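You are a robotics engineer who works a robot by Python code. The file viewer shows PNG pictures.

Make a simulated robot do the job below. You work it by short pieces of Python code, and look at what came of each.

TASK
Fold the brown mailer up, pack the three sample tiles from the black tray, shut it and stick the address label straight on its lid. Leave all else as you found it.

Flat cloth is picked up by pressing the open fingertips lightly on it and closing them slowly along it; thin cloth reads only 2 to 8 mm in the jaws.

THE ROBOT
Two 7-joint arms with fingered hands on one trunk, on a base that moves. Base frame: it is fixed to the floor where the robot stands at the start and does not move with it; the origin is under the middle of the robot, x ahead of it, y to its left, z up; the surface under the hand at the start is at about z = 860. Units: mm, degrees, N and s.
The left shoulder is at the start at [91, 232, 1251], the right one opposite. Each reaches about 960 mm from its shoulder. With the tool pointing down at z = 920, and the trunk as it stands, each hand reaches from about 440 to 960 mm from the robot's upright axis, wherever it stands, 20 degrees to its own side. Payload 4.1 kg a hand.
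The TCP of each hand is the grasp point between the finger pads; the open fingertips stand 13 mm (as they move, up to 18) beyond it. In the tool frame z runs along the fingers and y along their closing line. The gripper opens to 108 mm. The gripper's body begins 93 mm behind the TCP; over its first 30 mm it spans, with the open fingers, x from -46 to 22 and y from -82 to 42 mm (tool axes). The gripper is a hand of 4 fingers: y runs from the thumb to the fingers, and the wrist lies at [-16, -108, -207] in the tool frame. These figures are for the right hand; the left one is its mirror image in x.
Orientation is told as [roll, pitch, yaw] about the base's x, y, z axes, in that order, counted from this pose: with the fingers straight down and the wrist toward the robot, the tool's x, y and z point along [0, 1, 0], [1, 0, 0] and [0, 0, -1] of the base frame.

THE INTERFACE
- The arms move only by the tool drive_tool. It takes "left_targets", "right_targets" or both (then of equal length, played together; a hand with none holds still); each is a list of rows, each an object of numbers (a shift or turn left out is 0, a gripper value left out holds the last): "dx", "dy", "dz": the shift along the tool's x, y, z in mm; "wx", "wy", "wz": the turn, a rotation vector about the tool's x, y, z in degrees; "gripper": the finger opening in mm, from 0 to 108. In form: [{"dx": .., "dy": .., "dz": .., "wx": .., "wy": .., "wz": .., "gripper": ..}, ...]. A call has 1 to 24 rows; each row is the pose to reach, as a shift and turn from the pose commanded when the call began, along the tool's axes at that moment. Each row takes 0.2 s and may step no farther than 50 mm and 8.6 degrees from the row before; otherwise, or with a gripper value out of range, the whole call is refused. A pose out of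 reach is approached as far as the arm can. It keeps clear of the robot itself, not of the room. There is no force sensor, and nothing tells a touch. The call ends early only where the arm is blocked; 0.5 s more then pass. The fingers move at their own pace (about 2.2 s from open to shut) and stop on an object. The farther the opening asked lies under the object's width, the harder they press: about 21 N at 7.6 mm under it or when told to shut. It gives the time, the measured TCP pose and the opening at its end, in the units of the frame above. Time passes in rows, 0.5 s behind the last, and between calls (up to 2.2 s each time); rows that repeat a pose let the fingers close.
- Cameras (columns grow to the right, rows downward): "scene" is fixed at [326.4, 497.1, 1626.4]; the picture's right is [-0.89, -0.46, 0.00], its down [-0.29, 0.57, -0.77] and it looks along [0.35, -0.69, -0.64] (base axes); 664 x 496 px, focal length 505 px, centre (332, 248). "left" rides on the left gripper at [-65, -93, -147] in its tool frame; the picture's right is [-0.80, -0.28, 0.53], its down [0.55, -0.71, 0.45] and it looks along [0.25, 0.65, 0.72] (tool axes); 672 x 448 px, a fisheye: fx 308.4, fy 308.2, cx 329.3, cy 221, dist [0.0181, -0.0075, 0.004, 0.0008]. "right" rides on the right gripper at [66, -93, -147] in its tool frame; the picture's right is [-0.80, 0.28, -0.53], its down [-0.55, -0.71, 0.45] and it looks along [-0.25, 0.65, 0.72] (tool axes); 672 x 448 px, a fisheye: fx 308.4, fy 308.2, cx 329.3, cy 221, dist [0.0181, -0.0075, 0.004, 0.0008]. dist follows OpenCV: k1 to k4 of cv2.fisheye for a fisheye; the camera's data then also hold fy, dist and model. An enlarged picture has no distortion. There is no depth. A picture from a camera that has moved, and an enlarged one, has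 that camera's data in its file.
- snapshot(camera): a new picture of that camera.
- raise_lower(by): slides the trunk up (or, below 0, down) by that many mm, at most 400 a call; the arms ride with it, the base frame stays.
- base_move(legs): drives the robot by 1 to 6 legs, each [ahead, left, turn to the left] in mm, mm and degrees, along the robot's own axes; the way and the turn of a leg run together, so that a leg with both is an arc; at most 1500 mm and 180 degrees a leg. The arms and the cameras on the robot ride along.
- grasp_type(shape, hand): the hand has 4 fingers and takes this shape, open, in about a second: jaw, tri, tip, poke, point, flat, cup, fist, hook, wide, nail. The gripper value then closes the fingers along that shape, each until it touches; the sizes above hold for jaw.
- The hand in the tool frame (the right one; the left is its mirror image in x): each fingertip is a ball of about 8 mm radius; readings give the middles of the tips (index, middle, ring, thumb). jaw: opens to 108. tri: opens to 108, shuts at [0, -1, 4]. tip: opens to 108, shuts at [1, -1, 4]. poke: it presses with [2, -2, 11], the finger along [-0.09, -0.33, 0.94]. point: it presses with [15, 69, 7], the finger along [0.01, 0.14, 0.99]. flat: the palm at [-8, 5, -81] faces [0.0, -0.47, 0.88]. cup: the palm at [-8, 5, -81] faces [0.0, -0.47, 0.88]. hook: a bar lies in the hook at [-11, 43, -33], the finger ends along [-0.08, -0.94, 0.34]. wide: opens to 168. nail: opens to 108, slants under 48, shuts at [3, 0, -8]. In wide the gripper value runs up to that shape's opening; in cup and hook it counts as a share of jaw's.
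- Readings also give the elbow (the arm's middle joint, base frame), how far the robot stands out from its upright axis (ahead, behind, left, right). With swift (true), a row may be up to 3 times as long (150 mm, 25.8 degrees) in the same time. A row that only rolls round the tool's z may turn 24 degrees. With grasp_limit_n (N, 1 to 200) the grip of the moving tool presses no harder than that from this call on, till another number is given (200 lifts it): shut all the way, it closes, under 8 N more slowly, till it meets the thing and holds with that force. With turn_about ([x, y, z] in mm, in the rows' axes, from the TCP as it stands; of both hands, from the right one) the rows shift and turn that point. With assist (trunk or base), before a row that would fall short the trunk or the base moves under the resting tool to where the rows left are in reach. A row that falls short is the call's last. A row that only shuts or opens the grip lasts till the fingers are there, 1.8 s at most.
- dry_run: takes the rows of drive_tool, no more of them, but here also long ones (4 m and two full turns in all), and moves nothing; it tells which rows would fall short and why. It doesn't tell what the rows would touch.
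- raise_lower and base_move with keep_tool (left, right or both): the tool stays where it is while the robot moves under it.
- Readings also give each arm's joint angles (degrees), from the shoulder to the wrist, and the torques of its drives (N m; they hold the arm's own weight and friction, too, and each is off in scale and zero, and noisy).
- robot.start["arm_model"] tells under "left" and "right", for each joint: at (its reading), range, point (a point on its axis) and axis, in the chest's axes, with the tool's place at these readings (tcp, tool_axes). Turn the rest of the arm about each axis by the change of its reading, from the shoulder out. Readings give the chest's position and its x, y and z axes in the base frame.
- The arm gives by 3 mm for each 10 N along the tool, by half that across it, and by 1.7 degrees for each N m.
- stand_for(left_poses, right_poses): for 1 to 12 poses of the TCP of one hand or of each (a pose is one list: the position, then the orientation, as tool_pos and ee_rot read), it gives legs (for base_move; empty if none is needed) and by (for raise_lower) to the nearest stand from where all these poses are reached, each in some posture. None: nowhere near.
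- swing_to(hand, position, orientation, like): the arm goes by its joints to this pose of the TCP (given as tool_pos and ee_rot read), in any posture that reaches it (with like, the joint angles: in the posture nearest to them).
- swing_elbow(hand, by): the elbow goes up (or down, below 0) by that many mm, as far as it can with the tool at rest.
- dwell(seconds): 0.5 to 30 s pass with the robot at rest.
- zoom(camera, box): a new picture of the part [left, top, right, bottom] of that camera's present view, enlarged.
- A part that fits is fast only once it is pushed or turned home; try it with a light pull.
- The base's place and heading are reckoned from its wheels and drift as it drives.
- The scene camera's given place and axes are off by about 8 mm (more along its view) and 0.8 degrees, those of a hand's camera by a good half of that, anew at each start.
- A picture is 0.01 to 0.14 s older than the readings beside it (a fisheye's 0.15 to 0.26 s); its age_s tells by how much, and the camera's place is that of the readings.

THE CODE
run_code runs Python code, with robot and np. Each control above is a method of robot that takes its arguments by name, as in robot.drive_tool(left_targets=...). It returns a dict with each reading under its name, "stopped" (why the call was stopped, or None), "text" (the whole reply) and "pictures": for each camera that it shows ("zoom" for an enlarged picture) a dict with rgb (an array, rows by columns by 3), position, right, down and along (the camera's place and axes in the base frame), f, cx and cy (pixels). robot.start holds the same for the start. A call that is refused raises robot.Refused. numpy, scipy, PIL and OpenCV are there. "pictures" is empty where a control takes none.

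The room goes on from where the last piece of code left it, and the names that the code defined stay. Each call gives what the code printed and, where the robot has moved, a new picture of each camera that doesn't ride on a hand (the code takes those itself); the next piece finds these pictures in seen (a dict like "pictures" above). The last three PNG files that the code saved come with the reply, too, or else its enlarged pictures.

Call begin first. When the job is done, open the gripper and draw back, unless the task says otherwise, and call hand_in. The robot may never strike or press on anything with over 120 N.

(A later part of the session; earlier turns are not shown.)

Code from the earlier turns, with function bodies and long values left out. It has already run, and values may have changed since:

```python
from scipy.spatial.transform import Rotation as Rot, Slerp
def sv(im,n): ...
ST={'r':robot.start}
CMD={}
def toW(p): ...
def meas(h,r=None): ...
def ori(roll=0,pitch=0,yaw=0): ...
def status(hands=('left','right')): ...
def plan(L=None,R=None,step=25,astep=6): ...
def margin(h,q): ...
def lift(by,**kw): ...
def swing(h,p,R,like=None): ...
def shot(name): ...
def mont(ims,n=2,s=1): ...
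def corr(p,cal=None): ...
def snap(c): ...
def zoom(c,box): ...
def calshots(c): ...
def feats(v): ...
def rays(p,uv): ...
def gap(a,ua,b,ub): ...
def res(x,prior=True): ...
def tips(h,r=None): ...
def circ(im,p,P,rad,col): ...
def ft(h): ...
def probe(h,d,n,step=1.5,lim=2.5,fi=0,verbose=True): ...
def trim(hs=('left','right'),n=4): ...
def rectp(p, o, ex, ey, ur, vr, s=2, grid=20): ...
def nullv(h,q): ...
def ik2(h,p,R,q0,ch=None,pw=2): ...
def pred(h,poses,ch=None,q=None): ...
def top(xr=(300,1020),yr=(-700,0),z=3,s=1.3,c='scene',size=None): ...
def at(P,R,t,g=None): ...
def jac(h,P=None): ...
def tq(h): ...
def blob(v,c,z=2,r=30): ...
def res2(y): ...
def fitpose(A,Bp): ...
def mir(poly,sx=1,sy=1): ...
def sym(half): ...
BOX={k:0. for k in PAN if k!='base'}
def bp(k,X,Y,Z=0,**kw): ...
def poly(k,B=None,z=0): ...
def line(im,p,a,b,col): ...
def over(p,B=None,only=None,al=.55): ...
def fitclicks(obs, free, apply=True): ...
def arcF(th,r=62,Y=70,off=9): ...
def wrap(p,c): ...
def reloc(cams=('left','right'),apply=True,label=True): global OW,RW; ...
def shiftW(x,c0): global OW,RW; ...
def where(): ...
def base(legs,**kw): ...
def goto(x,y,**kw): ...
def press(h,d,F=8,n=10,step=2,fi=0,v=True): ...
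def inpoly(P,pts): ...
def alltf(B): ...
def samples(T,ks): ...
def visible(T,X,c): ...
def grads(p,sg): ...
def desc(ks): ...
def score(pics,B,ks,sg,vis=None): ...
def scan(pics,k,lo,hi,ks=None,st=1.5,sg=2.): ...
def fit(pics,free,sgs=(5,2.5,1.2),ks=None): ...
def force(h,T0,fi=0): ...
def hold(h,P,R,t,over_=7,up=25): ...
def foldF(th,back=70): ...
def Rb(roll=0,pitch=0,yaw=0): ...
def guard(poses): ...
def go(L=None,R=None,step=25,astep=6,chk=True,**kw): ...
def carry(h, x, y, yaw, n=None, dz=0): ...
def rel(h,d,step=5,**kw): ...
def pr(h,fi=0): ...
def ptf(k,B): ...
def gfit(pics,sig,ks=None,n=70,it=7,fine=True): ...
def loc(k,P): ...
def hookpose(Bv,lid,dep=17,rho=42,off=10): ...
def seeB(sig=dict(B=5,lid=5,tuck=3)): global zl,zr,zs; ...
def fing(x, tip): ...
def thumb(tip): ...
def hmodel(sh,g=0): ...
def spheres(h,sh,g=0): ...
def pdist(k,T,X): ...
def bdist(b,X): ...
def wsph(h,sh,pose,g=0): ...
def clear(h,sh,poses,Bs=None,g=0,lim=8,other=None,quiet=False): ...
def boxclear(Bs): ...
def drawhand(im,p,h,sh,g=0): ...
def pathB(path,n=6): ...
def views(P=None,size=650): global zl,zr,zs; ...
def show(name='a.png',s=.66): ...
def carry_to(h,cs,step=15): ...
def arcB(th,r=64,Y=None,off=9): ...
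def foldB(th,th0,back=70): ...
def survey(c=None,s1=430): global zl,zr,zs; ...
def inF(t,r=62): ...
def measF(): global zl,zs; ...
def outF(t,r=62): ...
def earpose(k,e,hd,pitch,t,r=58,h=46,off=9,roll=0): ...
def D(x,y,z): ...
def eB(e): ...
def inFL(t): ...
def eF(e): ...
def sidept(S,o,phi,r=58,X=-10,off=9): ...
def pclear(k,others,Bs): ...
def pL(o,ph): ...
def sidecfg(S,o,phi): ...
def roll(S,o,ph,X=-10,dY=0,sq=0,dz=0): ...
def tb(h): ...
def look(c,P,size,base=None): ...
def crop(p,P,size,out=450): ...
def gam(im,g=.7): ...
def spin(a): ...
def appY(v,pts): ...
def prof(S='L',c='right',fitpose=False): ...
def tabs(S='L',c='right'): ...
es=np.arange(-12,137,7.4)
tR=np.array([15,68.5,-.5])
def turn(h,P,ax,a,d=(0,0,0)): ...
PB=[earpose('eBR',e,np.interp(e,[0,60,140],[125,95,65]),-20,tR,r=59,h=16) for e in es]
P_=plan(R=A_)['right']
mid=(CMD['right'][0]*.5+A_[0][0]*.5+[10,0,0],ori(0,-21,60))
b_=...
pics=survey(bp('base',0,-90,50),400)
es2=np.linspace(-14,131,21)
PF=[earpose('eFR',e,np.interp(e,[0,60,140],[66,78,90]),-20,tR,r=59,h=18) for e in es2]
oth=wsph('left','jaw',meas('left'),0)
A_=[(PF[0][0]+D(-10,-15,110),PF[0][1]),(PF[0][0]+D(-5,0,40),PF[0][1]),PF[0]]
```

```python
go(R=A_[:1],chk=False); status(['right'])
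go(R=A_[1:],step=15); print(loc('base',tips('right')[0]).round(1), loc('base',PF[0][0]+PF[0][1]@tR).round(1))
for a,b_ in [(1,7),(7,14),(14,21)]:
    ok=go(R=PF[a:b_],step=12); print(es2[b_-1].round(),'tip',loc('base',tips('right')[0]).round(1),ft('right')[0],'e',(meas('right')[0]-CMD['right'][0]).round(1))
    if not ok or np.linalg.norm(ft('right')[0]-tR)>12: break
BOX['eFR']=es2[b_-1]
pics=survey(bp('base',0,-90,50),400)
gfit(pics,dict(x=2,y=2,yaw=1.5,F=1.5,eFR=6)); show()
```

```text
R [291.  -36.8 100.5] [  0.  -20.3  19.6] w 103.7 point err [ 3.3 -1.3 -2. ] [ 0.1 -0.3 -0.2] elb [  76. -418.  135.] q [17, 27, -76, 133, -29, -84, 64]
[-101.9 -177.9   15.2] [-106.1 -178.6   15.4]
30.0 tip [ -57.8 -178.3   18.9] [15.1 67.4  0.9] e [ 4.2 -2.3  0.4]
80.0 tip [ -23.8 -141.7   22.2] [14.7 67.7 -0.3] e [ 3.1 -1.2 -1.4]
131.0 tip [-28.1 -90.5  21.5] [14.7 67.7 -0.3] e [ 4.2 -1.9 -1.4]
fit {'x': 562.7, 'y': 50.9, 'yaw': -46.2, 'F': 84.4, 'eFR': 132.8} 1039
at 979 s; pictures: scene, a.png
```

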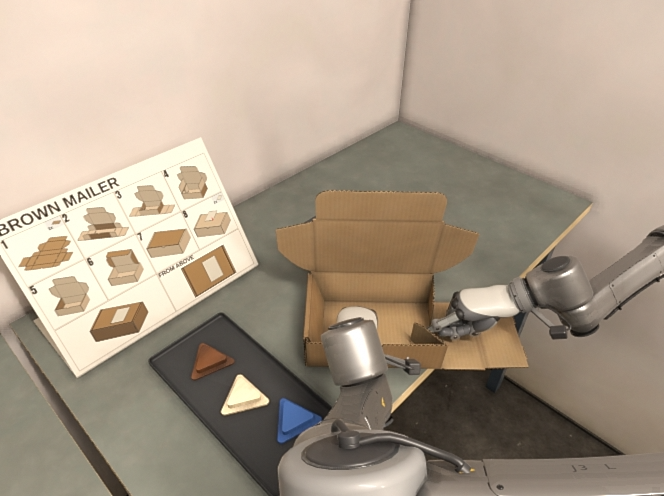

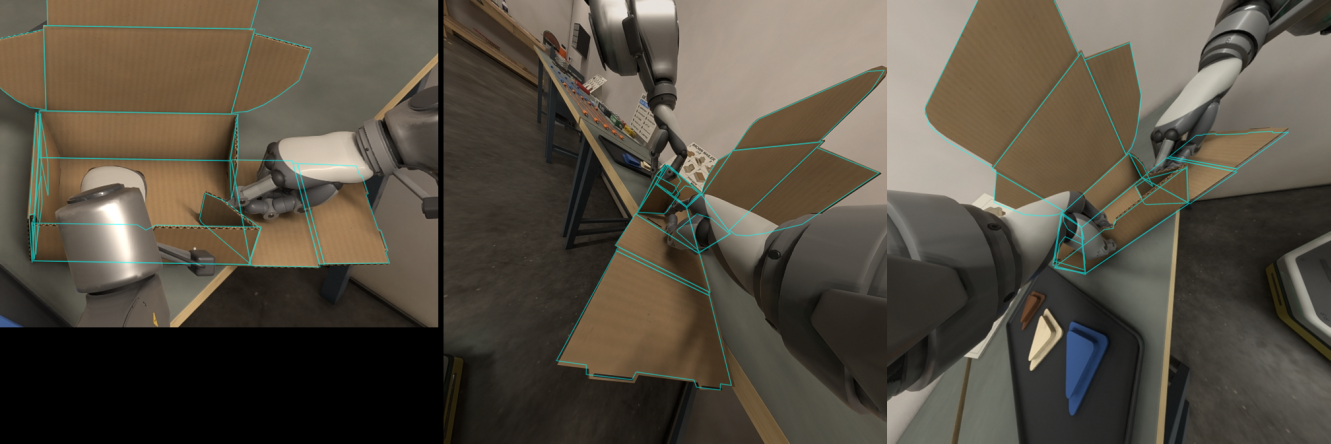

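```python
go(R=PF[19:11:-1],step=15)
go(R=[CMD['right'][0]+D(0,-35,25),CMD['right'][0]+D(10,-70,75)])
go(L=[turn('left',bp('base',-81.3,0,0),D(0,1,0),3.5)],step=3,astep=2)
BOX.update(eFR=92,F=88)
pics=survey(bp('base',0,-90,50),400)
gfit(pics,dict(x=1.5,y=1.5,yaw=1,B=1.5,eBR=3,F=2.5,eFR=6,lid=2,dR=2)); show(); status()
seq=[(o,0) for o in range(0,100,10)]+[(90,p) for p in range(0,181,10)]
for B_ in [BOX['B'],82,79]:
    pclear('iR',['lid','dR','B','eBR','eFR'],[dict(sidecfg('R',o,p),B=B_) for o,p in seq[:-3]])
```

```text
fit {'x': 563.1, 'y': 51.6, 'yaw': -45.9, 'B': 85.3, 'eBR': 96.8, 'F': 87.7, 'eFR': 89.4, 'lid': 15.0, 'dR': 1.7} 1338
L [524.5 127.5  39.7] [  0.8  -4.6 -50.4] w 0.6 jaw err [1.4 0.1 5.6] [ 0.2 -0.4 -0.4] elb [269. 437. 434.] q [71, 55, -111, 96, 15, -8, 70]
R [ 348.9 -134.3   73.4] [  0.1 -20.   33.6] w 103.8 point err [ 2.8  0.8 -2.5] [ 0.1  0.1 -0.2] elb [  98. -560.  256.] q [23, 54, -73, 130, -17, -49, 71]
iR {'B': (np.float64(4.5), 25), 'eBR': (np.float64(1.3), 25), 'eFR': (np.float64(2.9), 25), 'dR': (np.float64(-1.9), 11), 'lid': (np.float64(-1.8), 14)}
iR {'B': (np.float64(5.5), 25), 'eBR': (np.float64(-0.1), 25), 'eFR': (np.float64(2.9), 25), 'dR': (np.float64(3.2), 8), 'lid': (np.float64(4.3), 11)}
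iR {'B': (np.float64(6.3), 25), 'eBR': (np.float64(-1.0), 25), 'eFR': (np.float64(2.9), 25), 'dR': (np.float64(11.1), 7), 'lid': (np.float64(12.5), 11)}
at 984 s; pictures: scene, a.png
```

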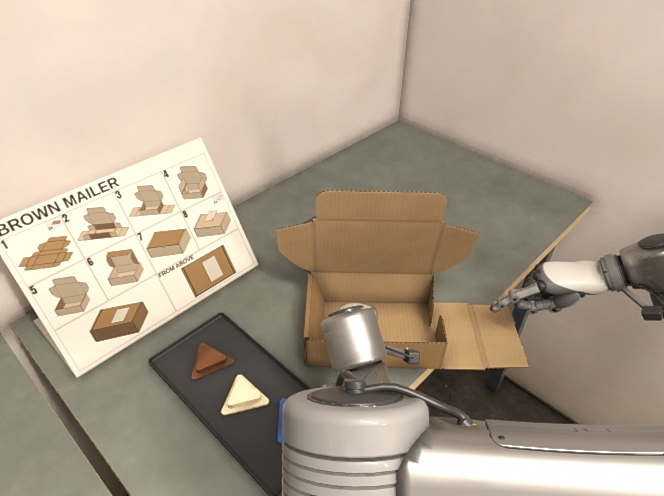

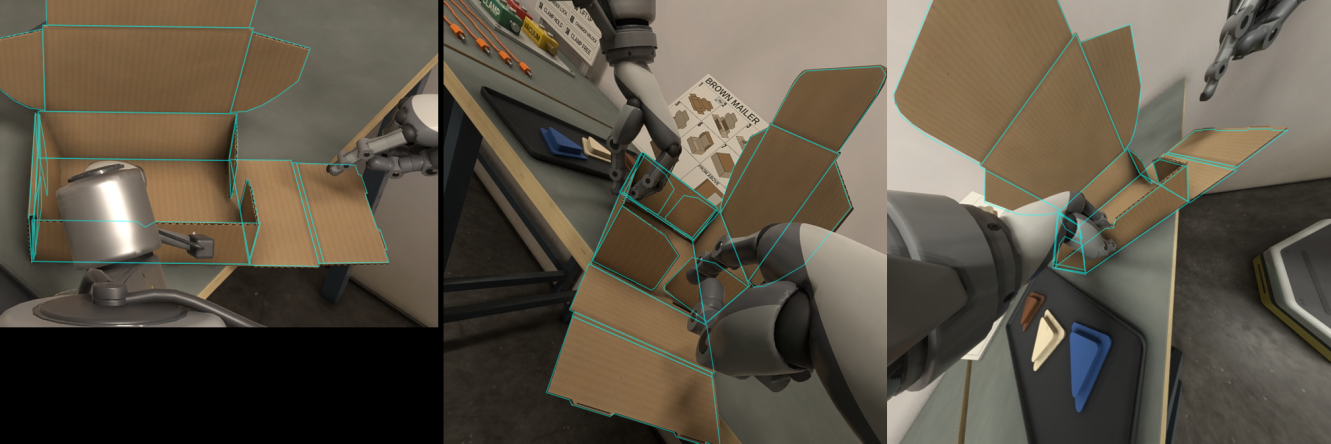

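```python
Rl=Rb(0,-35,50)
cfg=[dict(B=85.3,lid=20),dict(B=85,lid=12),dict(B=84,lid=4),dict(B=83,lid=-6),dict(B=83,lid=-16),dict(B=83,lid=-24)]
PLd=[at(bp('lid',275,-70,9,**c),Rl,tR) for c in cfg]
A_=[(PLd[0][0]+D(-45,-50,-20),Rl),PLd[0]]
oth=wsph('left','jaw',meas('left'),0)
clear('right','point',plan(R=A_)['right'],lim=15,other=oth)
clear('right','point',PLd,cfg,lim=15,other=oth)
boxclear(cfg); pred('right',A_+PLd[1::2])
```

```text
r point dR/r2 5@8; dR/r1 5@8; lid/i3 10@8; lid/i2 13@8; dR/m1 15@8; dR/m2 15@8
r point dR/r2 -6@0; dR/r1 -6@0; lid/i3 -0@5; lid/i2 2@0; dR/m2 3@0; dR/m1 3@0; lid/m2 4@0; lid/m1 4@0; dR/r3 10@5; lid/i1 11@0; lid/r2 11@0; lid/r1 11@0; tuck/i2 12@0; tuck/i1 12@0
{'disp': (64, 5), 'label': (58, 5), 'tray': (29, 5), 'wall': (499, 0), 'card': (69, 5)}
r [425. -53. 128.] [ -0. -35.   4.] e 0.0 q [9, 12, -52, 115, -44, -67, 58] m 29 elb [  32. -325.  100.] wr [219. -84. 236.]
r [492. -51. 148.] [ -0. -35.   4.] e 0.0 q [18, 12, -49, 109, -36, -67, 59] m 35 elb [  99. -323.  119.] wr [286. -82. 256.]
r [504. -63. 153.] [ -0. -35.   4.] e 0.0 q [20, 14, -48, 109, -34, -67, 58] m 35 elb [ 107. -333.  124.] wr [298. -94. 260.]
r [533. -94. 153.] [ -0. -35.   4.] e 0.0 q [21, 17, -45, 108, -30, -63, 59] m 36 elb [ 121. -356.  135.] wr [ 328. -125.  261.]
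r [ 557. -118.  143.] [ -0. -35.   4.] e 0.0 q [22, 20, -43, 104, -28, -59, 60] m 40 elb [ 125. -371.  141.] wr [ 352. -149.  250.]
at 984 s; pictures: none, as the robot has not moved
```

```python
for Y_,hd,pit,ro in [(-70,30,-45,0),(-70,35,-55,0),(-50,40,-50,0),(-80,25,-50,0)]:
    Rl=Rb(ro,pit,hd); PLd=[at(bp('lid',275,Y_,9,**c),Rl,tR) for c in cfg]
    print(Y_,hd,pit); clear('right','point',PLd,cfg,lim=14,other=oth); pred('right',[PLd[0],PLd[-1]])
```

```text
-70 30 -45
r point lid/i3 -0@5; lid/i2 7@0
r [496. -33. 139.] [  0. -45. -16.] e 0.0 q [18, 1, -51, 91, -64, -76, 77] m 24 elb [  91. -246.  114.] wr [278.  12. 209.]
r [ 562. -101.  133.] [  0. -45. -16.] e 0.0 q [22, 7, -44, 89, -58, -68, 78] m 30 elb [ 119. -289.  124.] wr [343. -55. 203.]
-70 35 -55
r point lid/i3 -0@5; lid/i2 9@0; dR/r2 12@5; dR/r1 12@5; dR/r3 12@5
r [506. -39. 132.] [ -0. -55. -11.] e 0.0 q [18, 6, -52, 87, -74, -68, 88] m 29 elb [  90. -283.  112.] wr [275. -11. 162.]
r [ 571. -107.  126.] [ -0. -55. -11.] e 0.0 q [21, 12, -46, 84, -69, -60, 93] m 35 elb [ 117. -323.  126.] wr [340. -79. 156.]
-50 40 -50
r point lid/i3 -0@5; lid/i2 7@0; dR/r2 10@5; dR/r1 10@5; lid/r1 10@5; lid/r2 10@5; dR/r3 12@5
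r [516. -29. 135.] [ -0. -50.  -6.] e 0.0 q [18, 6, -51, 91, -65, -63, 81] m 29 elb [  95. -283.  114.] wr [287. -21. 185.]
r [581. -96. 129.] [ -0. -50.  -6.] e 0.0 q [21, 12, -44, 86, -61, -54, 84] m 35 elb [ 120. -321.  128.] wr [353. -89. 180.]
-80 25 -50
r point lid/i3 -0@5; lid/i2 9@0
r [493. -37. 135.] [ -0. -50. -21.] e 0.0 q [19, 0, -52, 86, -71, -80, 83] m 23 elb [  93. -240.  115.] wr [274.  29. 185.]
r [ 559. -105.  129.] [ -0. -50. -21.] e 0.0 q [22, 6, -45, 84, -66, -72, 85] m 29 elb [ 120. -282.  125.] wr [340. -39. 180.]
at 984 s; pictures: none, as the robot has not moved
```

```python
Rl=Rb(0,-45,34); PLd=[at(bp('lid',275,-70,9,**c),Rl,tR) for c in cfg]
A_=[(PLd[0][0]+D(-45,-70,-10),Rb(0,-35,50)),(PLd[0][0]+D(-15,-5,0),Rl)]
w=clear('right','point',plan(R=A_+PLd[:1])['right'],lim=9,other=oth)
if not w:
    go(R=A_); go(R=PLd,step=10); pr('right')
    BOX.update(cfg[-1]); pics=survey(bp('base',40,-30,100),520); gfit(pics,dict(x=1.5,y=1.5,yaw=1,B=2.5,lid=4)); show('b.png')
    go(R=PLd[::-1][1:]+A_[::-1],step=20)
    BOX.update(B=84,lid=4); pics=survey(bp('base',40,-30,100),520); gfit(pics,dict(x=1.5,y=1.5,yaw=1,B=2,lid=5,eBR=3,eFR=3)); show()
    pclear('iR',['lid','dR','B','eBR','eFR'],[dict(sidecfg('R',o,p)) for o,p in seq[:-3]])
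```

```text
r point clear
r tip [ 616.2 -101.   179.7] [15.  68.   0.6] e [ 4.  -1.5 -1.7]
fit {'x': 563.0, 'y': 51.2, 'yaw': -46.0, 'B': 81.1, 'lid': -23.7} 1101
fit {'x': 562.9, 'y': 51.5, 'yaw': -46.1, 'B': 80.9, 'lid': -4.1, 'eBR': 96.4, 'eFR': 89.4} 1335
iR {'B': (np.float64(5.8), 25), 'eBR': (np.float64(-0.6), 25), 'eFR': (np.float64(2.9), 25), 'dR': (np.float64(13.9), 21), 'lid': (np.float64(13.5), 23)}
at 994 s; pictures: scene, b.png, a.png
```

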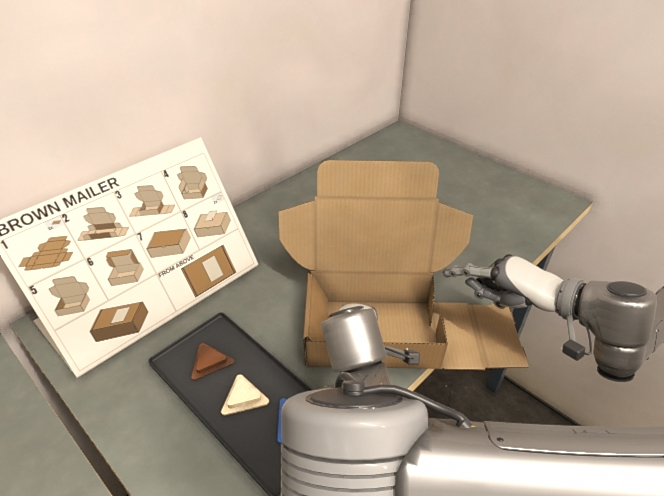

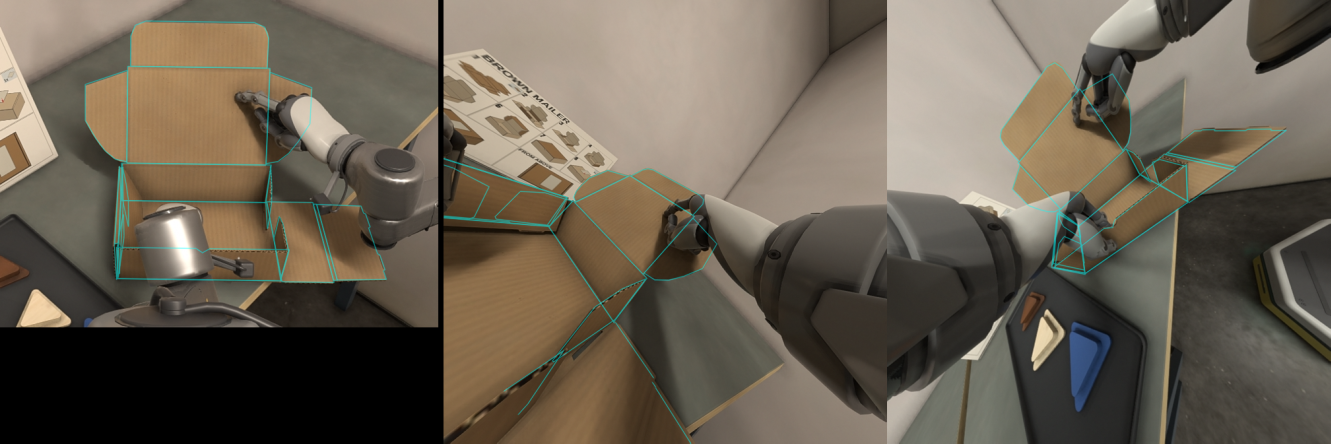

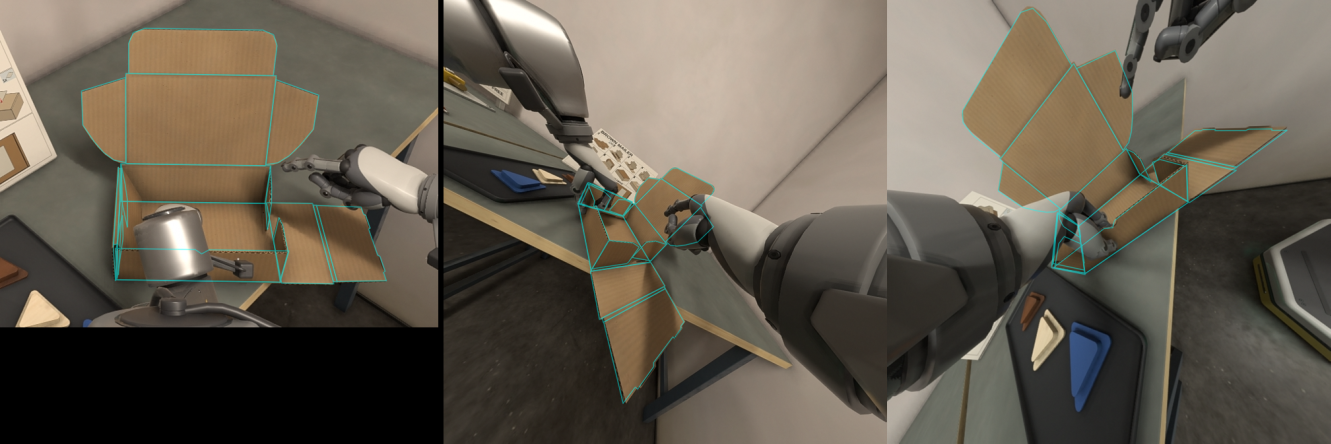

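```python
Re=Rb(0,-35,80); ofs=np.array([3.3,-1.6,-1.4])  # steady pose error of the right hand
def et(B_,e,up=0): return at(bp('eBR',81.3+73.3,-(123.5+44),0,B=B_,eBR=e)+[0,0,8.3+up]-ofs,Re,tR)
A_=[et(81,96.4,45),et(81,96.4,6)]; S_=[et(83,96.4),et(86,94),et(89,90),et(90.5,88,-.5)]
w=clear('right','point',plan(R=A_)['right'],lim=5,other=oth)
clear('right','point',S_,[dict(B=83),dict(B=86),dict(B=89),dict(B=90)],lim=12,other=oth)
go(R=A_); print(loc('base',tips('right')[0]).round(1),loc('base',A_[1][0]+Re@tR+ofs).round(1))
go(R=S_,step=3); print(loc('base',tips('right')[0]).round(1),ft('right')[0])
go(R=[CMD['right'][0]+[0,0,20],CMD['right'][0]+D(-15,-60,45)])
BOX.update(B=88,eBR=91); pics=survey(bp('base',30,-60,70),420); gfit(pics,dict(x=1.5,y=1.5,yaw=1,B=3,lid=3,eBR=4,eFR=2,F=1.5)); show()
pclear('iR',['lid','dR','B','eBR','eFR'],[dict(sidecfg('R',o,p)) for o,p in seq[:-3]])
```

```text
r point clear
r point eBR/i3 0@0
[  53.  -119.3   92.9] [  49.6 -118.6   93.5]
[  38.7 -123.3   81.7] [15.  68.   0.6]
fit {'x': 563.1, 'y': 51.1, 'yaw': -46.0, 'B': 82.2, 'lid': -5.4, 'eBR': 96.5, 'eFR': 89.7, 'F': 86.6} 1248
iR {'B': (np.float64(5.4), 25), 'eBR': (np.float64(-0.1), 24), 'eFR': (np.float64(2.8), 25), 'dR': (np.float64(12.1), 20), 'lid': (np.float64(11.7), 22)}
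at 1001 s; pictures: scene, a.png
```

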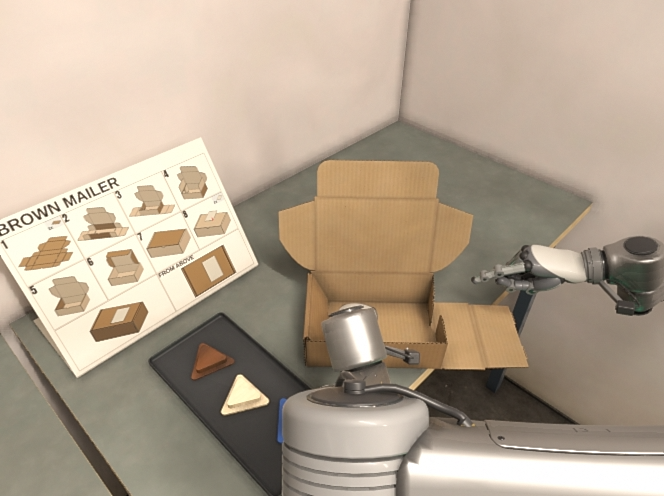

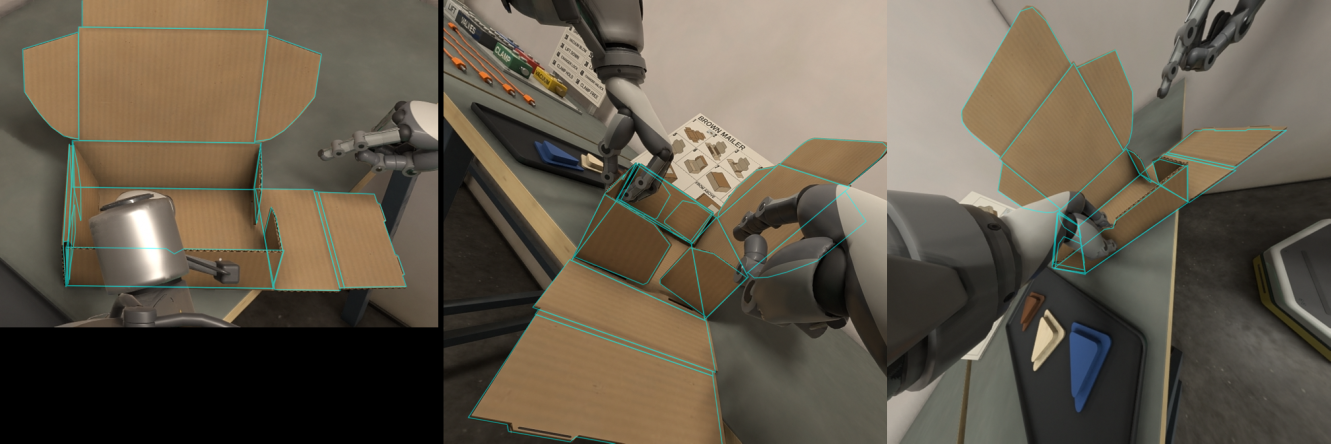

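```python
for hd,pit in [(110,-35),(120,-40),(115,-50)]:
    Re=Rb(0,pit,hd); Bs_=[dict(B=b) for b in (82,82,86,91)]
    S_=[at(bp('B',81.3+62,-112,-o,B=b),Re,tR) for b,o in ((82,20),(82,9),(86,9),(91,9))]
    print(hd,pit); clear('right','point',S_,Bs_,lim=14); pred('right',S_[:1])
```

```text
110 -35
r point B/i3 -0@3; B/i2 1@1; dR/i2 1@1; eBR/i2 1@1; dR/i3 1@1; eBR/i3 1@1; lid/i3 2@1; lid/i2 3@1; dR/i1 6@1
r [ 548. -162.   20.] [  0. -35.  64.] e 0.0 q [40, 46, -75, 72, 4, 27, 50] m 69 elb [ 201. -497.  274.] wr [ 472. -356.  127.]
120 -40
r point B/i3 -0@3; eBR/i3 3@1; B/i2 3@1; eBR/i2 3@1; dR/i2 3@1; dR/i3 4@1; lid/i3 4@1; lid/i2 5@1; dR/i1 13@1
r [ 559. -160.   15.] [  0. -40.  74.] e 0.0 q [44, 39, -78, 53, 3, 50, 51] m 51 elb [ 229. -454.  264.] wr [ 515. -372.  104.]
115 -50
r point B/i3 -0@3; eBR/i3 3@1; B/i2 4@1; eBR/i2 4@1; dR/i2 5@1; table/wrist 5@0; dR/i3 5@1; lid/i3 6@1; lid/i2 7@1; table/cam 12@0
r [ 557. -152.    7.] [  0. -50.  69.] e 0.0 q [39, 35, -73, 51, 10, 53, 41] m 49 elb [ 208. -440.  230.] wr [ 491. -371.   57.]
at 1001 s; pictures: none, as the robot has not moved
```

```python
Re=Rb(0,-38,122)
S_=[at(bp('B',81.3+48,-110,-o,B=b)-ofs,Re,tR) for b,o in ((82,20),(82,9),(86,9),(91.5,9))]
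A_=[at(bp('base',50,-230,90),Rb(0,-35,95),tR),at(bp('base',112,-215,52),Re,tR),S_[0]]
w=clear('right','point',plan(R=A_)['right'],lim=12); clear('right','point',S_,Bs_,lim=14); pred('right',A_)
if min([v[0] for v in w.values()]+[99])>5:
    go(R=A_,step=20); print(loc('base',tips('right')[0]).round(1))
    go(R=S_[1:],step=4); print(loc('base',tips('right')[0]).round(1))
    BOX.update(B=90); pics=survey(bp('base',30,-60,70),420); gfit(pics,dict(x=1.5,y=1.5,yaw=1,B=3,lid=3,eBR=3)); show('b.png')
    go(R=A_[::-1],step=20)
    BOX.update(B=87); pics=survey(bp('base',30,-60,70),420); gfit(pics,dict(x=1.5,y=1.5,yaw=1,B=3,lid=3,eBR=3)); show()
```

```text
r point B/i3 7@12; eBR/i3 11@12; B/i2 11@12; eBR/i2 11@12
r point B/i3 -4@3; B/i2 -0@1; eBR/i2 -0@1; eBR/i3 0@1; lid/i2 7@1; lid/i3 7@1; dR/i2 7@1; dR/i3 9@1; dR/i1 11@1
r [ 407. -197.   51.] [  0. -35.  49.] e 0.0 q [9, 54, -50, 110, -2, -1, 44] m 34 elb [  25. -567.  235.] wr [ 284. -364.  159.]
r [ 488. -235.   10.] [  0. -38.  76.] e 0.0 q [36, 50, -72, 65, -5, 51, 51] m 63 elb [ 171. -526.  274.] wr [ 452. -445.  107.]
r [ 557. -157.    5.] [  0. -38.  76.] e 0.0 q [46, 38, -80, 50, 2, 51, 51] m 48 elb [ 236. -444.  265.] wr [ 522. -367.  101.]
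[ 110. -109.   44.]
[  92.2 -110.    46.6]
fit {'x': 563.2, 'y': 51.2, 'yaw': -46.0, 'B': 87.5, 'lid': -3.9, 'eBR': 95.6} 1104
fit {'x': 563.2, 'y': 51.4, 'yaw': -45.9, 'B': 88.5, 'lid': -5.1, 'eBR': 96.0} 1163
at 1010 s; pictures: scene, b.png, a.png
```

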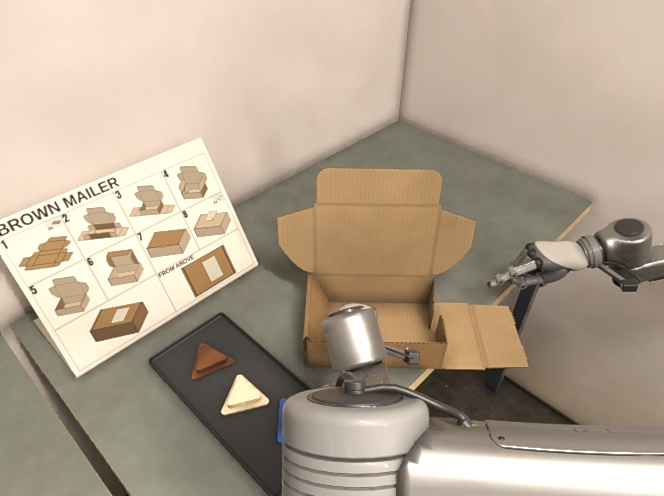

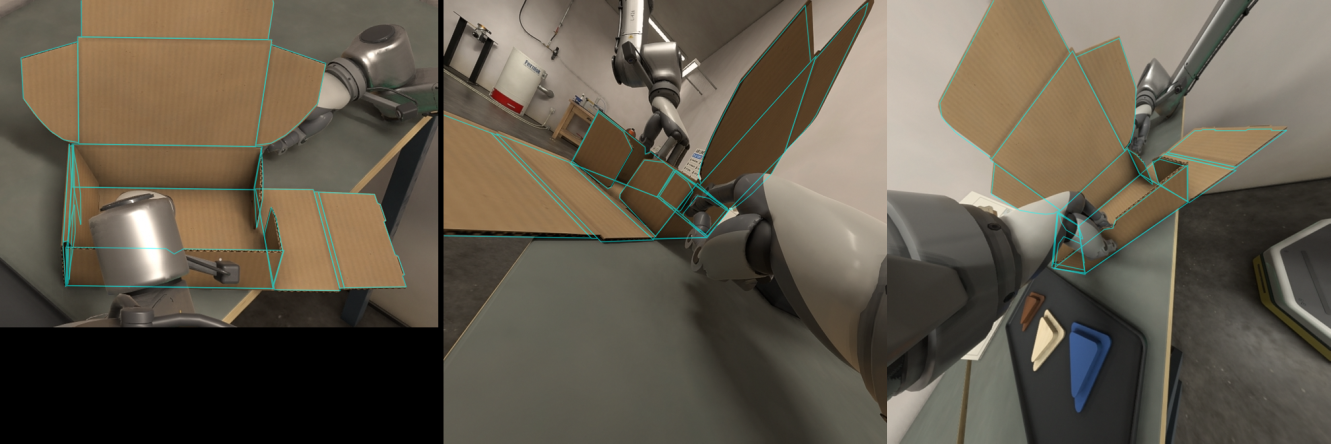

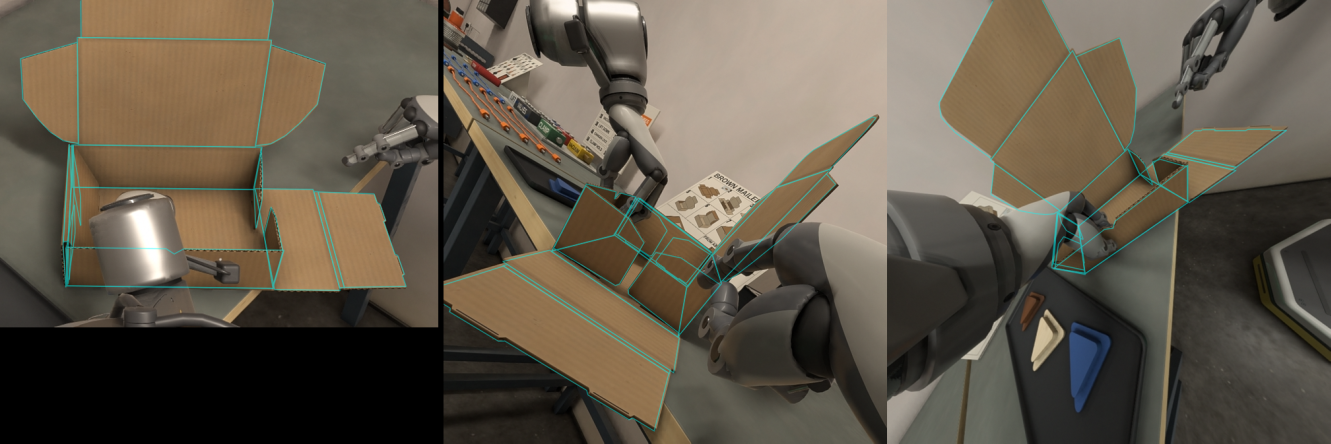

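```python
Re=Rb(0,-8,85)
S_=[at(bp('eBR',81.3+63,-(123.5+50),o,eBR=e)-ofs,Re,tR) for e,o in ((96,17),(96,9),(88,9))]
A_=[(S_[0][0]+[0,0,45],Re),S_[0]]
w=clear('right','point',plan(R=A_)['right'],lim=12,other=oth); clear('right','point',S_,[dict(eBR=e) for e in (96,96,88)],lim=12); pred('right',A_)
if min([v[0] for v in w.values()]+[99])>3:
    go(R=A_,step=20); print(loc('base',tips('right')[0]).round(1))
    go(R=S_[1:],step=4); print(loc('base',tips('right')[0]).round(1))
    go(R=[CMD['right'][0]+D(0,5,0),CMD['right'][0]+D(0,5,40),(bp('base',-10,-250,120),Rb(0,-30,90))],step=20)
    BOX.update(eBR=90); pics=survey(bp('base',10,-90,60),420); gfit(pics,dict(x=1.5,y=1.5,yaw=1,B=1.5,lid=2,eBR=3,eFR=2,F=1.5,oR=2)); show()
def pR(o,ph,r=58): return at(sidept('R',o,ph,r=r)-ofs,Rb(0,np.interp(o+ph,[0,126,180],[-32,-32,-12]),90),tR)
for o,ph in [(0,0),(20,5),(45,10),(70,20),(90,30),(100,40),(95,70),(90,100)]:
    p=pR(o,ph); print(o,ph,end=' '); clear('right','point',[p],[sidecfg('R',o,ph)],lim=10,other=oth)
```

```text
r point dR/palm -2@4; dR/r1 2@3; dR/r2 3@4; eBR/i3 5@7; eBR/i2 8@7; dR/r3 9@6
r point eBR/i3 -3@1; dR/palm -2@0; eBR/i2 3@1; dR/r2 4@0; dR/r1 4@0
r [468. -97. 102.] [ 0. -8. 39.] e 0.0 q [40, 44, -63, 118, 25, -56, 45] m 26 elb [ 206. -491.  270.] wr [ 373. -195.  291.]
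r [468. -97.  57.] [ 0. -8. 39.] e 0.0 q [36, 42, -63, 113, 22, -52, 43] m 31 elb [ 190. -482.  244.] wr [ 373. -195.  246.]
0 0 r point iR/i3 -8@0; iR/i2 0@0
20 5 r point iR/i3 -9@0; iR/i2 -7@0
45 10 r point iR/i2 -1@0; iR/i3 -1@0
70 20 r point iR/i3 1@0
90 30 r point iR/i3 2@0
100 40 r point iR/i3 2@0
95 70 r point iR/i3 1@0
90 100 r point iR/i3 1@0
at 1010 s; pictures: none, as the robot has not moved
```

```python
for ro,hd in [(0,70),(-15,80),(15,80)]:
    Re=Rb(ro,-8,hd)
    S_=[at(bp('eBR',81.3+58,-(123.5+57),o,eBR=e)-ofs,Re,tR) for e,o in ((96,17),(96,9),(88,9))]
    A_=[(S_[0][0]+[0,0,45],Re),S_[0]]
    w=clear('right','point',plan(R=A_)['right'],lim=12,other=oth)
    if min([v[0] for v in w.values()]+[99])>4:
        pred('right',A_)
        go(R=A_,step=20); print(loc('base',tips('right')[0]).round(1))
        go(R=S_[1:],step=4); print(loc('base',tips('right')[0]).round(1))
        go(R=[CMD['right'][0]+D(0,5,0),CMD['right'][0]+D(0,5,40),(bp('base',-10,-250,120),Rb(0,-30,90))],step=20)
        BOX.update(eBR=90); pics=survey(bp('base',10,-90,60),420); gfit(pics,dict(x=1.5,y=1.5,yaw=1,B=1.5,lid=2,eBR=3,eFR=2,F=1.5,oR=2)); show()
        break
status()
```

```text
r point eBR/i3 5@8; eBR/i2 7@8
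r [451. -78.  97.] [-0. -8. 24.] e 0.0 q [34, 35, -60, 120, 11, -72, 56] m 24 elb [ 189. -447.  216.] wr [ 334. -149.  287.]
r [451. -78.  52.] [-0. -8. 24.] e 0.0 q [30, 33, -60, 114, 7, -67, 54] m 30 elb [ 165. -438.  191.] wr [ 334. -149.  242.]
[  29.7 -100.4   57.6]
[  26.2 -116.    57.2]
fit {'x': 563.0, 'y': 51.6, 'yaw': -46.0, 'B': 88.5, 'lid': -5.3, 'eBR': 87.9, 'eFR': 90.7, 'F': 87.2, 'oR': 0.9} 1252
L [525.6 126.7  38.3] [  0.8  -4.5 -50.3] w 0.7 jaw err [ 2.5 -0.8  4.2] [ 0.3 -0.4 -0.3] elb [266. 438. 437.] q [71, 55, -111, 96, 15, -8, 70]
R [ 382.4 -116.7  120.4] [  0.  -30.1  44. ] w 103.5 point err [ 5.6 -1.3 -0.6] [ 0.1 -0.1 -0.1] elb [ 163. -574.  339.] q [42, 62, -87, 124, -37, -34, 99]
at 1017 s; pictures: scene, a.png
```

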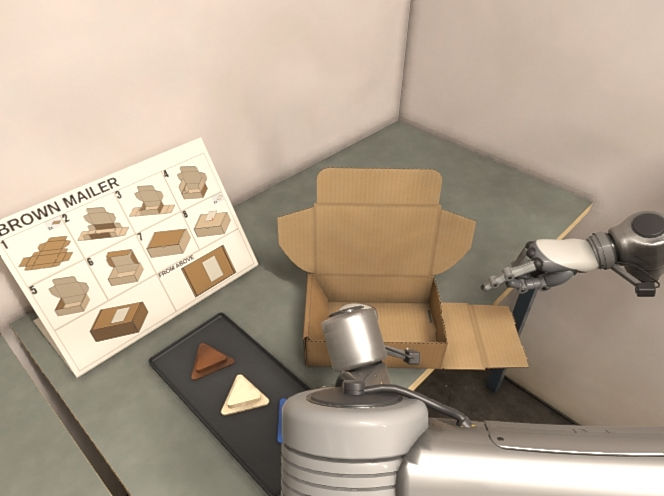

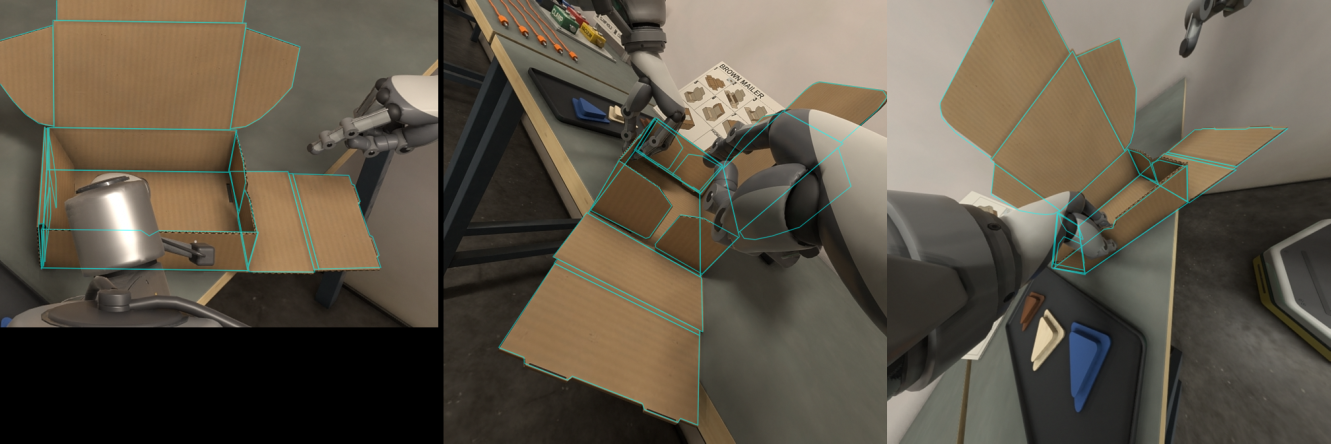

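```python
rel('left',[0,0,-4],step=2); trim('right'); ofs=np.zeros(3)
Rr=Rb(0,-40,90)
A_=[at(bp('base',-10,-315,70),Rb(0,-35,88),tR),at(bp('base',-10,-312,-28),Rr,tR),at(bp('base',-10,-275,-26),Rr,tR)]
def pR(o,ph,r=58): return at(sidept('R',o,ph,r=r),Rb(0,np.interp(o+ph,[0,40,126,180],[-40,-34,-32,-12]),90),tR)
SQ=[(0,0),(10,3),(20,6),(32,10),(45,14),(58,18),(70,22),(82,26),(91,32),(91,48),(91,64),(91,80)]
S_=[pR(o,p,r=np.interp(o,[0,45],[64,58])) for o,p in SQ]
clear('right','point',plan(R=A_)['right'],lim=12,other=oth)
clear('right','point',S_,[sidecfg('R',o,p) for o,p in SQ],lim=12,other=oth)
pred('right',A_+S_[::2]); tb('left')
```

```text
trim right [ 3.5 -1.3 -0.4] [ 0.07 -0.07 -0.11]
r point iR/i2 1@13; iR/i3 3@13
r point iR/i3 -9@1; iR/i2 -7@2
r [ 298. -209.   31.] [  0. -35.  42.] e 0.0 q [11, 67, -66, 112, -95, -21, 142] m 30 elb [  21. -614.  304.] wr [ 155. -360.  139.]
r [ 305. -205.  -71.] [ -0. -40.  44.] e 0.0 q [25, 58, -88, 90, -110, -40, 163] m 9 elb [  92. -572.  269.] wr [ 161. -367.   18.]
r [ 331. -179.  -69.] [ -0. -40.  44.] e 0.0 q [27, 55, -87, 89, -108, -38, 161] m 11 elb [ 108. -557.  259.] wr [ 187. -341.   20.]
r [ 331. -180.  -52.] [ -0. -40.  44.] e 0.0 q [26, 56, -85, 92, -107, -36, 160] m 12 elb [ 103. -565.  267.] wr [ 187. -342.   37.]
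r [ 336. -175.    9.] [  0. -36.  44.] e 0.0 q [20, 61, -72, 104, -96, -21, 146] m 26 elb [  72. -588.  282.] wr [ 197. -332.  112.]
r [ 365. -147.   69.] [ -0. -34.  44.] e 0.0 q [5, 49, -51, 121, -14, -18, 50] m 23 elb [   1. -547.  203.] wr [ 229. -301.  182.]
r [ 410. -103.  102.] [  0. -33.  44.] e 0.0 q [16, 46, -56, 121, -7, -27, 50] m 23 elb [  74. -526.  206.] wr [ 275. -256.  218.]
r [455. -60. 103.] [  0. -32.  44.] e 0.0 q [24, 40, -57, 114, -3, -30, 48] m 30 elb [ 124. -485.  197.] wr [ 321. -212.  220.]
r [470. -46.  92.] [  0. -21.  44.] e 0.0 q [34, 39, -62, 113, 11, -42, 44] m 31 elb [ 179. -469.  224.] wr [ 354. -180.  245.]
l tips in box [[-75.7, 14.3, 33.5], [-75.1, 34.4, 35.2], [-75.0, 52.4, 38.7], [-89.7, 24.6, 34.6]] w 0.9 e [ 2.1 -0.9  8.3]
at 1022 s; pictures: scene
```

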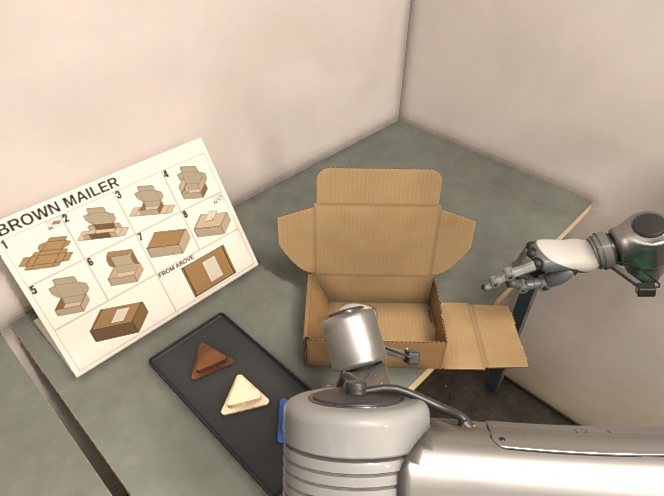

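```python
for h0 in (70,55):
    Rr=Rb(0,-38,h0)
    A_=[at(bp('base',-15,-312,70),Rb(0,-32,h0),tR),at(bp('base',-15,-310,-28),Rr,tR),at(bp('base',-10,-275,-26),Rr,tR)]
    def pR(o,ph,r=58): return at(sidept('R',o,ph,r=r),Rb(0,np.interp(o+ph,[0,40,126,180],[-38,-34,-32,-12]),np.interp(o,[10,70],[h0,85])),tR)
    S_=[pR(o,p,r=np.interp(o,[0,45],[64,58])) for o,p in SQ]
    clear('right','point',plan(R=A_)['right'],lim=12,other=oth)
    clear('right','point',S_,[sidecfg('R',o,p) for o,p in SQ],lim=12,other=oth)
    pred('right',A_+S_[::2])
```

```text
r point iR/i2 -0@13; iR/i3 3@13; iR/i1 10@13
r point iR/i3 -8@1; iR/i2 -7@2
r [ 282. -192.   34.] [ -0. -32.  24.] e 0.0 q [-21, 37, -40, 124, -38, -24, 56] m 20 elb [-166. -485.  169.] wr [ 104. -289.  152.]
r [ 287. -189.  -70.] [  0. -38.  24.] e 0.0 q [-28, 16, -28, 105, -16, 1, 18] m 38 elb [-213. -358.  130.] wr [  99. -290.   27.]
r [ 316. -168.  -68.] [  0. -38.  24.] e 0.0 q [-24, 14, -29, 103, -19, -1, 21] m 37 elb [-188. -345.  117.] wr [ 128. -269.   29.]
r [ 315. -168.  -51.] [  0. -38.  24.] e 0.0 q [-24, 15, -29, 106, -23, -3, 25] m 38 elb [-189. -353.  119.] wr [ 127. -270.   46.]
r [ 322. -164.    9.] [  0. -35.  27.] e 0.0 q [-17, 29, -38, 115, -35, -17, 49] m 29 elb [-145. -440.  136.] wr [ 143. -271.  115.]
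r [ 356. -140.   69.] [  0. -34.  33.] e 0.0 q [-1, 41, -49, 123, -25, -30, 54] m 21 elb [ -37. -508.  165.] wr [ 193. -264.  182.]
r [ 406. -101.  102.] [ -0. -33.  39.] e 0.0 q [14, 43, -54, 122, -12, -33, 52] m 22 elb [  60. -511.  186.] wr [ 258. -241.  218.]
r [450. -57. 103.] [ -0. -32.  39.] e 0.0 q [21, 36, -56, 115, -8, -36, 50] m 29 elb [ 111. -470.  178.] wr [ 304. -197.  220.]
r [465. -42.  92.] [ -0. -21.  39.] e 0.0 q [31, 36, -61, 114, 5, -47, 48] m 30 elb [ 168. -456.  205.] wr [ 338. -166.  245.]
r point iR/i2 -2@13; iR/i3 3@13; iR/i1 4@13
r point iR/i3 -8@2; iR/i2 -7@2
r [ 274. -178.   34.] [ -0. -32.   9.] e 0.0 q [-18, 35, -50, 123, -58, -45, 76] m 21 elb [-149. -470.  154.] wr [  77. -226.  152.]
r [ 279. -176.  -70.] [ -0. -38.   9.] e 0.0 q [-10, 36, -57, 99, -85, -45, 114] m 45 elb [-102. -481.  150.] wr [  72. -226.   27.]
r [ 308. -156.  -68.] [ -0. -38.   9.] e 0.0 q [-8, 32, -56, 97, -82, -43, 110] m 47 elb [ -86. -459.  135.] wr [ 100. -205.   29.]
r [ 307. -156.  -51.] [ -0. -38.   9.] e 0.0 q [-10, 32, -54, 100, -80, -42, 106] m 44 elb [ -97. -457.  135.] wr [ 100. -205.   46.]
r [ 315. -154.    9.] [  0. -35.  14.] e 0.0 q [-18, 25, -41, 113, -59, -29, 71] m 31 elb [-153. -414.  126.] wr [ 117. -220.  115.]
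r [ 352. -135.   69.] [ -0. -34.  27.] e 0.0 q [-4, 36, -49, 124, -31, -36, 56] m 20 elb [ -53. -483.  147.] wr [ 176. -241.  182.]
r [ 406. -101.  102.] [ -0. -33.  39.] e 0.0 q [14, 43, -54, 122, -12, -33, 52] m 22 elb [  60. -511.  186.] wr [ 258. -241.  218.]
r [450. -57. 103.] [ -0. -32.  39.] e 0.0 q [21, 36, -56, 115, -8, -36, 50] m 29 elb [ 111. -470.  178.] wr [ 304. -197.  220.]
r [465. -42.  92.] [ -0. -21.  39.] e 0.0 q [31, 36, -61, 114, 5, -47, 48] m 30 elb [ 168. -456.  205.] wr [ 338. -166.  245.]
at 1022 s; pictures: none, as the robot has not moved
```

```python
h0=62; Rr=Rb(0,-38,h0)
A_=[at(bp('base',-15,-312,70),Rb(0,-32,h0),tR),at(bp('base',-15,-310,-28),Rr,tR),at(bp('base',-10,-275,-26),Rr,tR)]
S_=[pR(o,p,r=np.interp(o,[0,45],[64,58])) for o,p in SQ]
go(R=[(CMD['right'][0]+[0,0,-10],Rb(0,-32,h0))],chk=False); status(['right'])
ST['r']=robot.swing_elbow(hand='right',by=-120); status(['right'])
go(R=A_[:1]); status(['right']); go(R=A_[1:],step=20); print(loc('base',tips('right')[0]).round(1))
go(R=S_[:6],step=12); print(loc('base',tips('right')[0]).round(1),ft('right')[0])
BOX.update(sidecfg('R',*SQ[5])); pics=survey(bp('base',10,-110,60),420); gfit(pics,dict(x=1.5,y=1.5,yaw=1,oR=5,sR=8,iR=8)); show(); status()
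```

```text
R [ 380.2 -115.6  109.9] [  0.2 -31.9  16. ] w 103.5 point err [-0.   1.1 -0.7] [0.1 0.1 0.1] elb [ 159. -522.  252.] q [34, 48, -87, 128, -35, -73, 95]
R [ 380.5 -115.7  110.6] [  0.  -31.8  16. ] w 103.5 point err [ 0.3  1.  -0. ] [-0.1  0.2 -0. ] elb [  10. -455.  134.] q [6, 32, -54, 127, -33, -58, 60]
R [ 277.  -185.    35.3] [  0.  -31.9  15.9] w 103.5 point err [ 0.1 -0.1  1. ] [-0.   0.1 -0.1] elb [-145. -499.  168.] q [-18, 39, -48, 124, -54, -37, 74]
[ -10.4 -274.9  -28.9]
[  -9.9 -190.7  126.1] [14.7 68.2  0.5]
fit {'x': 563.3, 'y': 51.4, 'yaw': -46.1, 'oR': 61.3, 'sR': 16.7, 'iR': -2.5} 1107
L [524.6 126.7  37.7] [  0.8  -4.6 -50.5] w 0.8 jaw err [ 1.5 -0.8  7.6] [ 0.2 -0.4 -0.5] elb [266. 436. 432.] q [70, 55, -111, 96, 15, -8, 70]
R [ 380.2 -118.5   90.1] [ -0.3 -33.3  34.5] w 0.3 point err [ 1.2  1.4 -0.2] [-0.1 -0.3 -0.1] elb [  34. -527.  192.] q [10, 45, -57, 123, -27, -35, 64]
at 1034 s; pictures: scene, a.png
```

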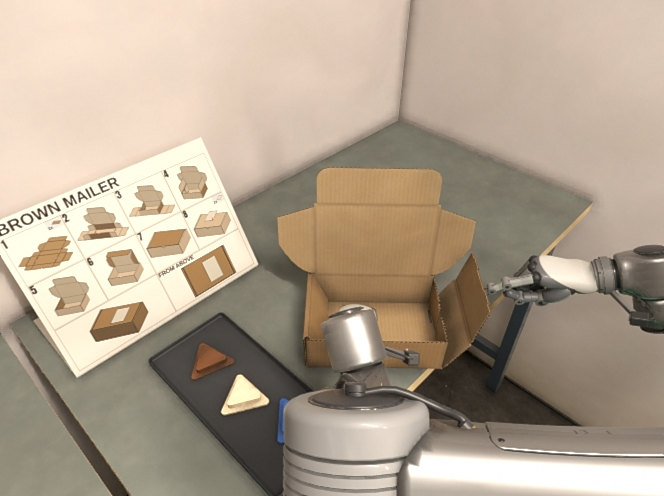

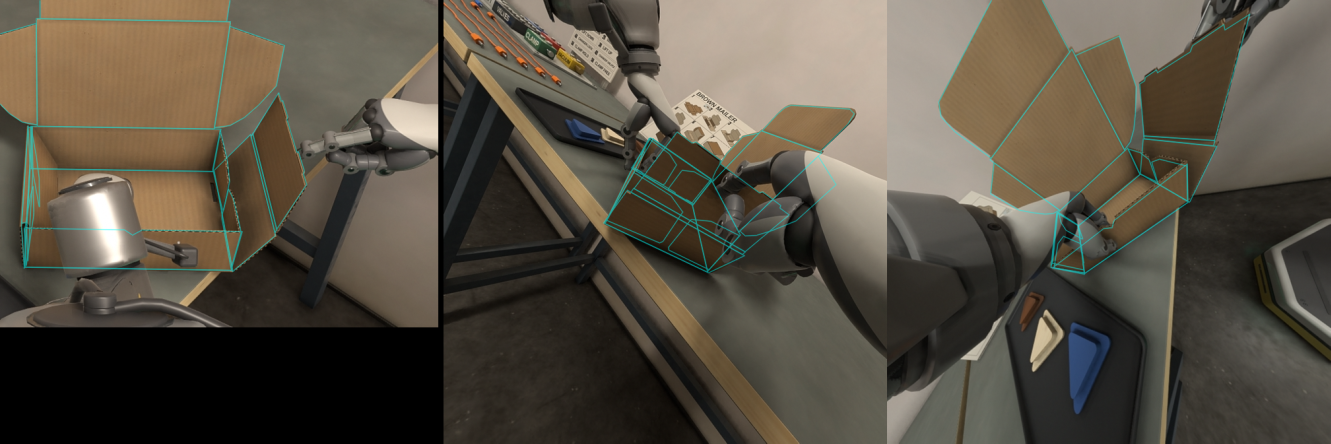

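```python
go(R=S_[6:],step=12); print(loc('base',tips('right')[0]).round(1),ft('right')[0])
BOX.update(sidecfg('R',*SQ[-1])); pics=survey(bp('base',0,-110,70),380); gfit(pics,dict(x=1.5,y=1.5,yaw=1,oR=2,sR=10,iR=10)); show()
def profR(c='left',w=40):
    robot.dwell(seconds=.5); b=snap(c); z=look(c,bp('base',-80,-122,79),55,b)
    return gam(rectp(z,bp('base',-79,0,0),-D(0,1,0),[0,0,-1],(100,136),(-96,-68),s=12,grid=4))
sv(profR(),'b.png')
```

```text
[-10.4 -62.5 101.5] [16.5 68.3 -1.6]
fit {'x': 563.1, 'y': 51.4, 'yaw': -46.1, 'oR': 89.0, 'sR': 38.9, 'iR': 40.1} 1113
at 1039 s; pictures: scene, a.png, b.png
```

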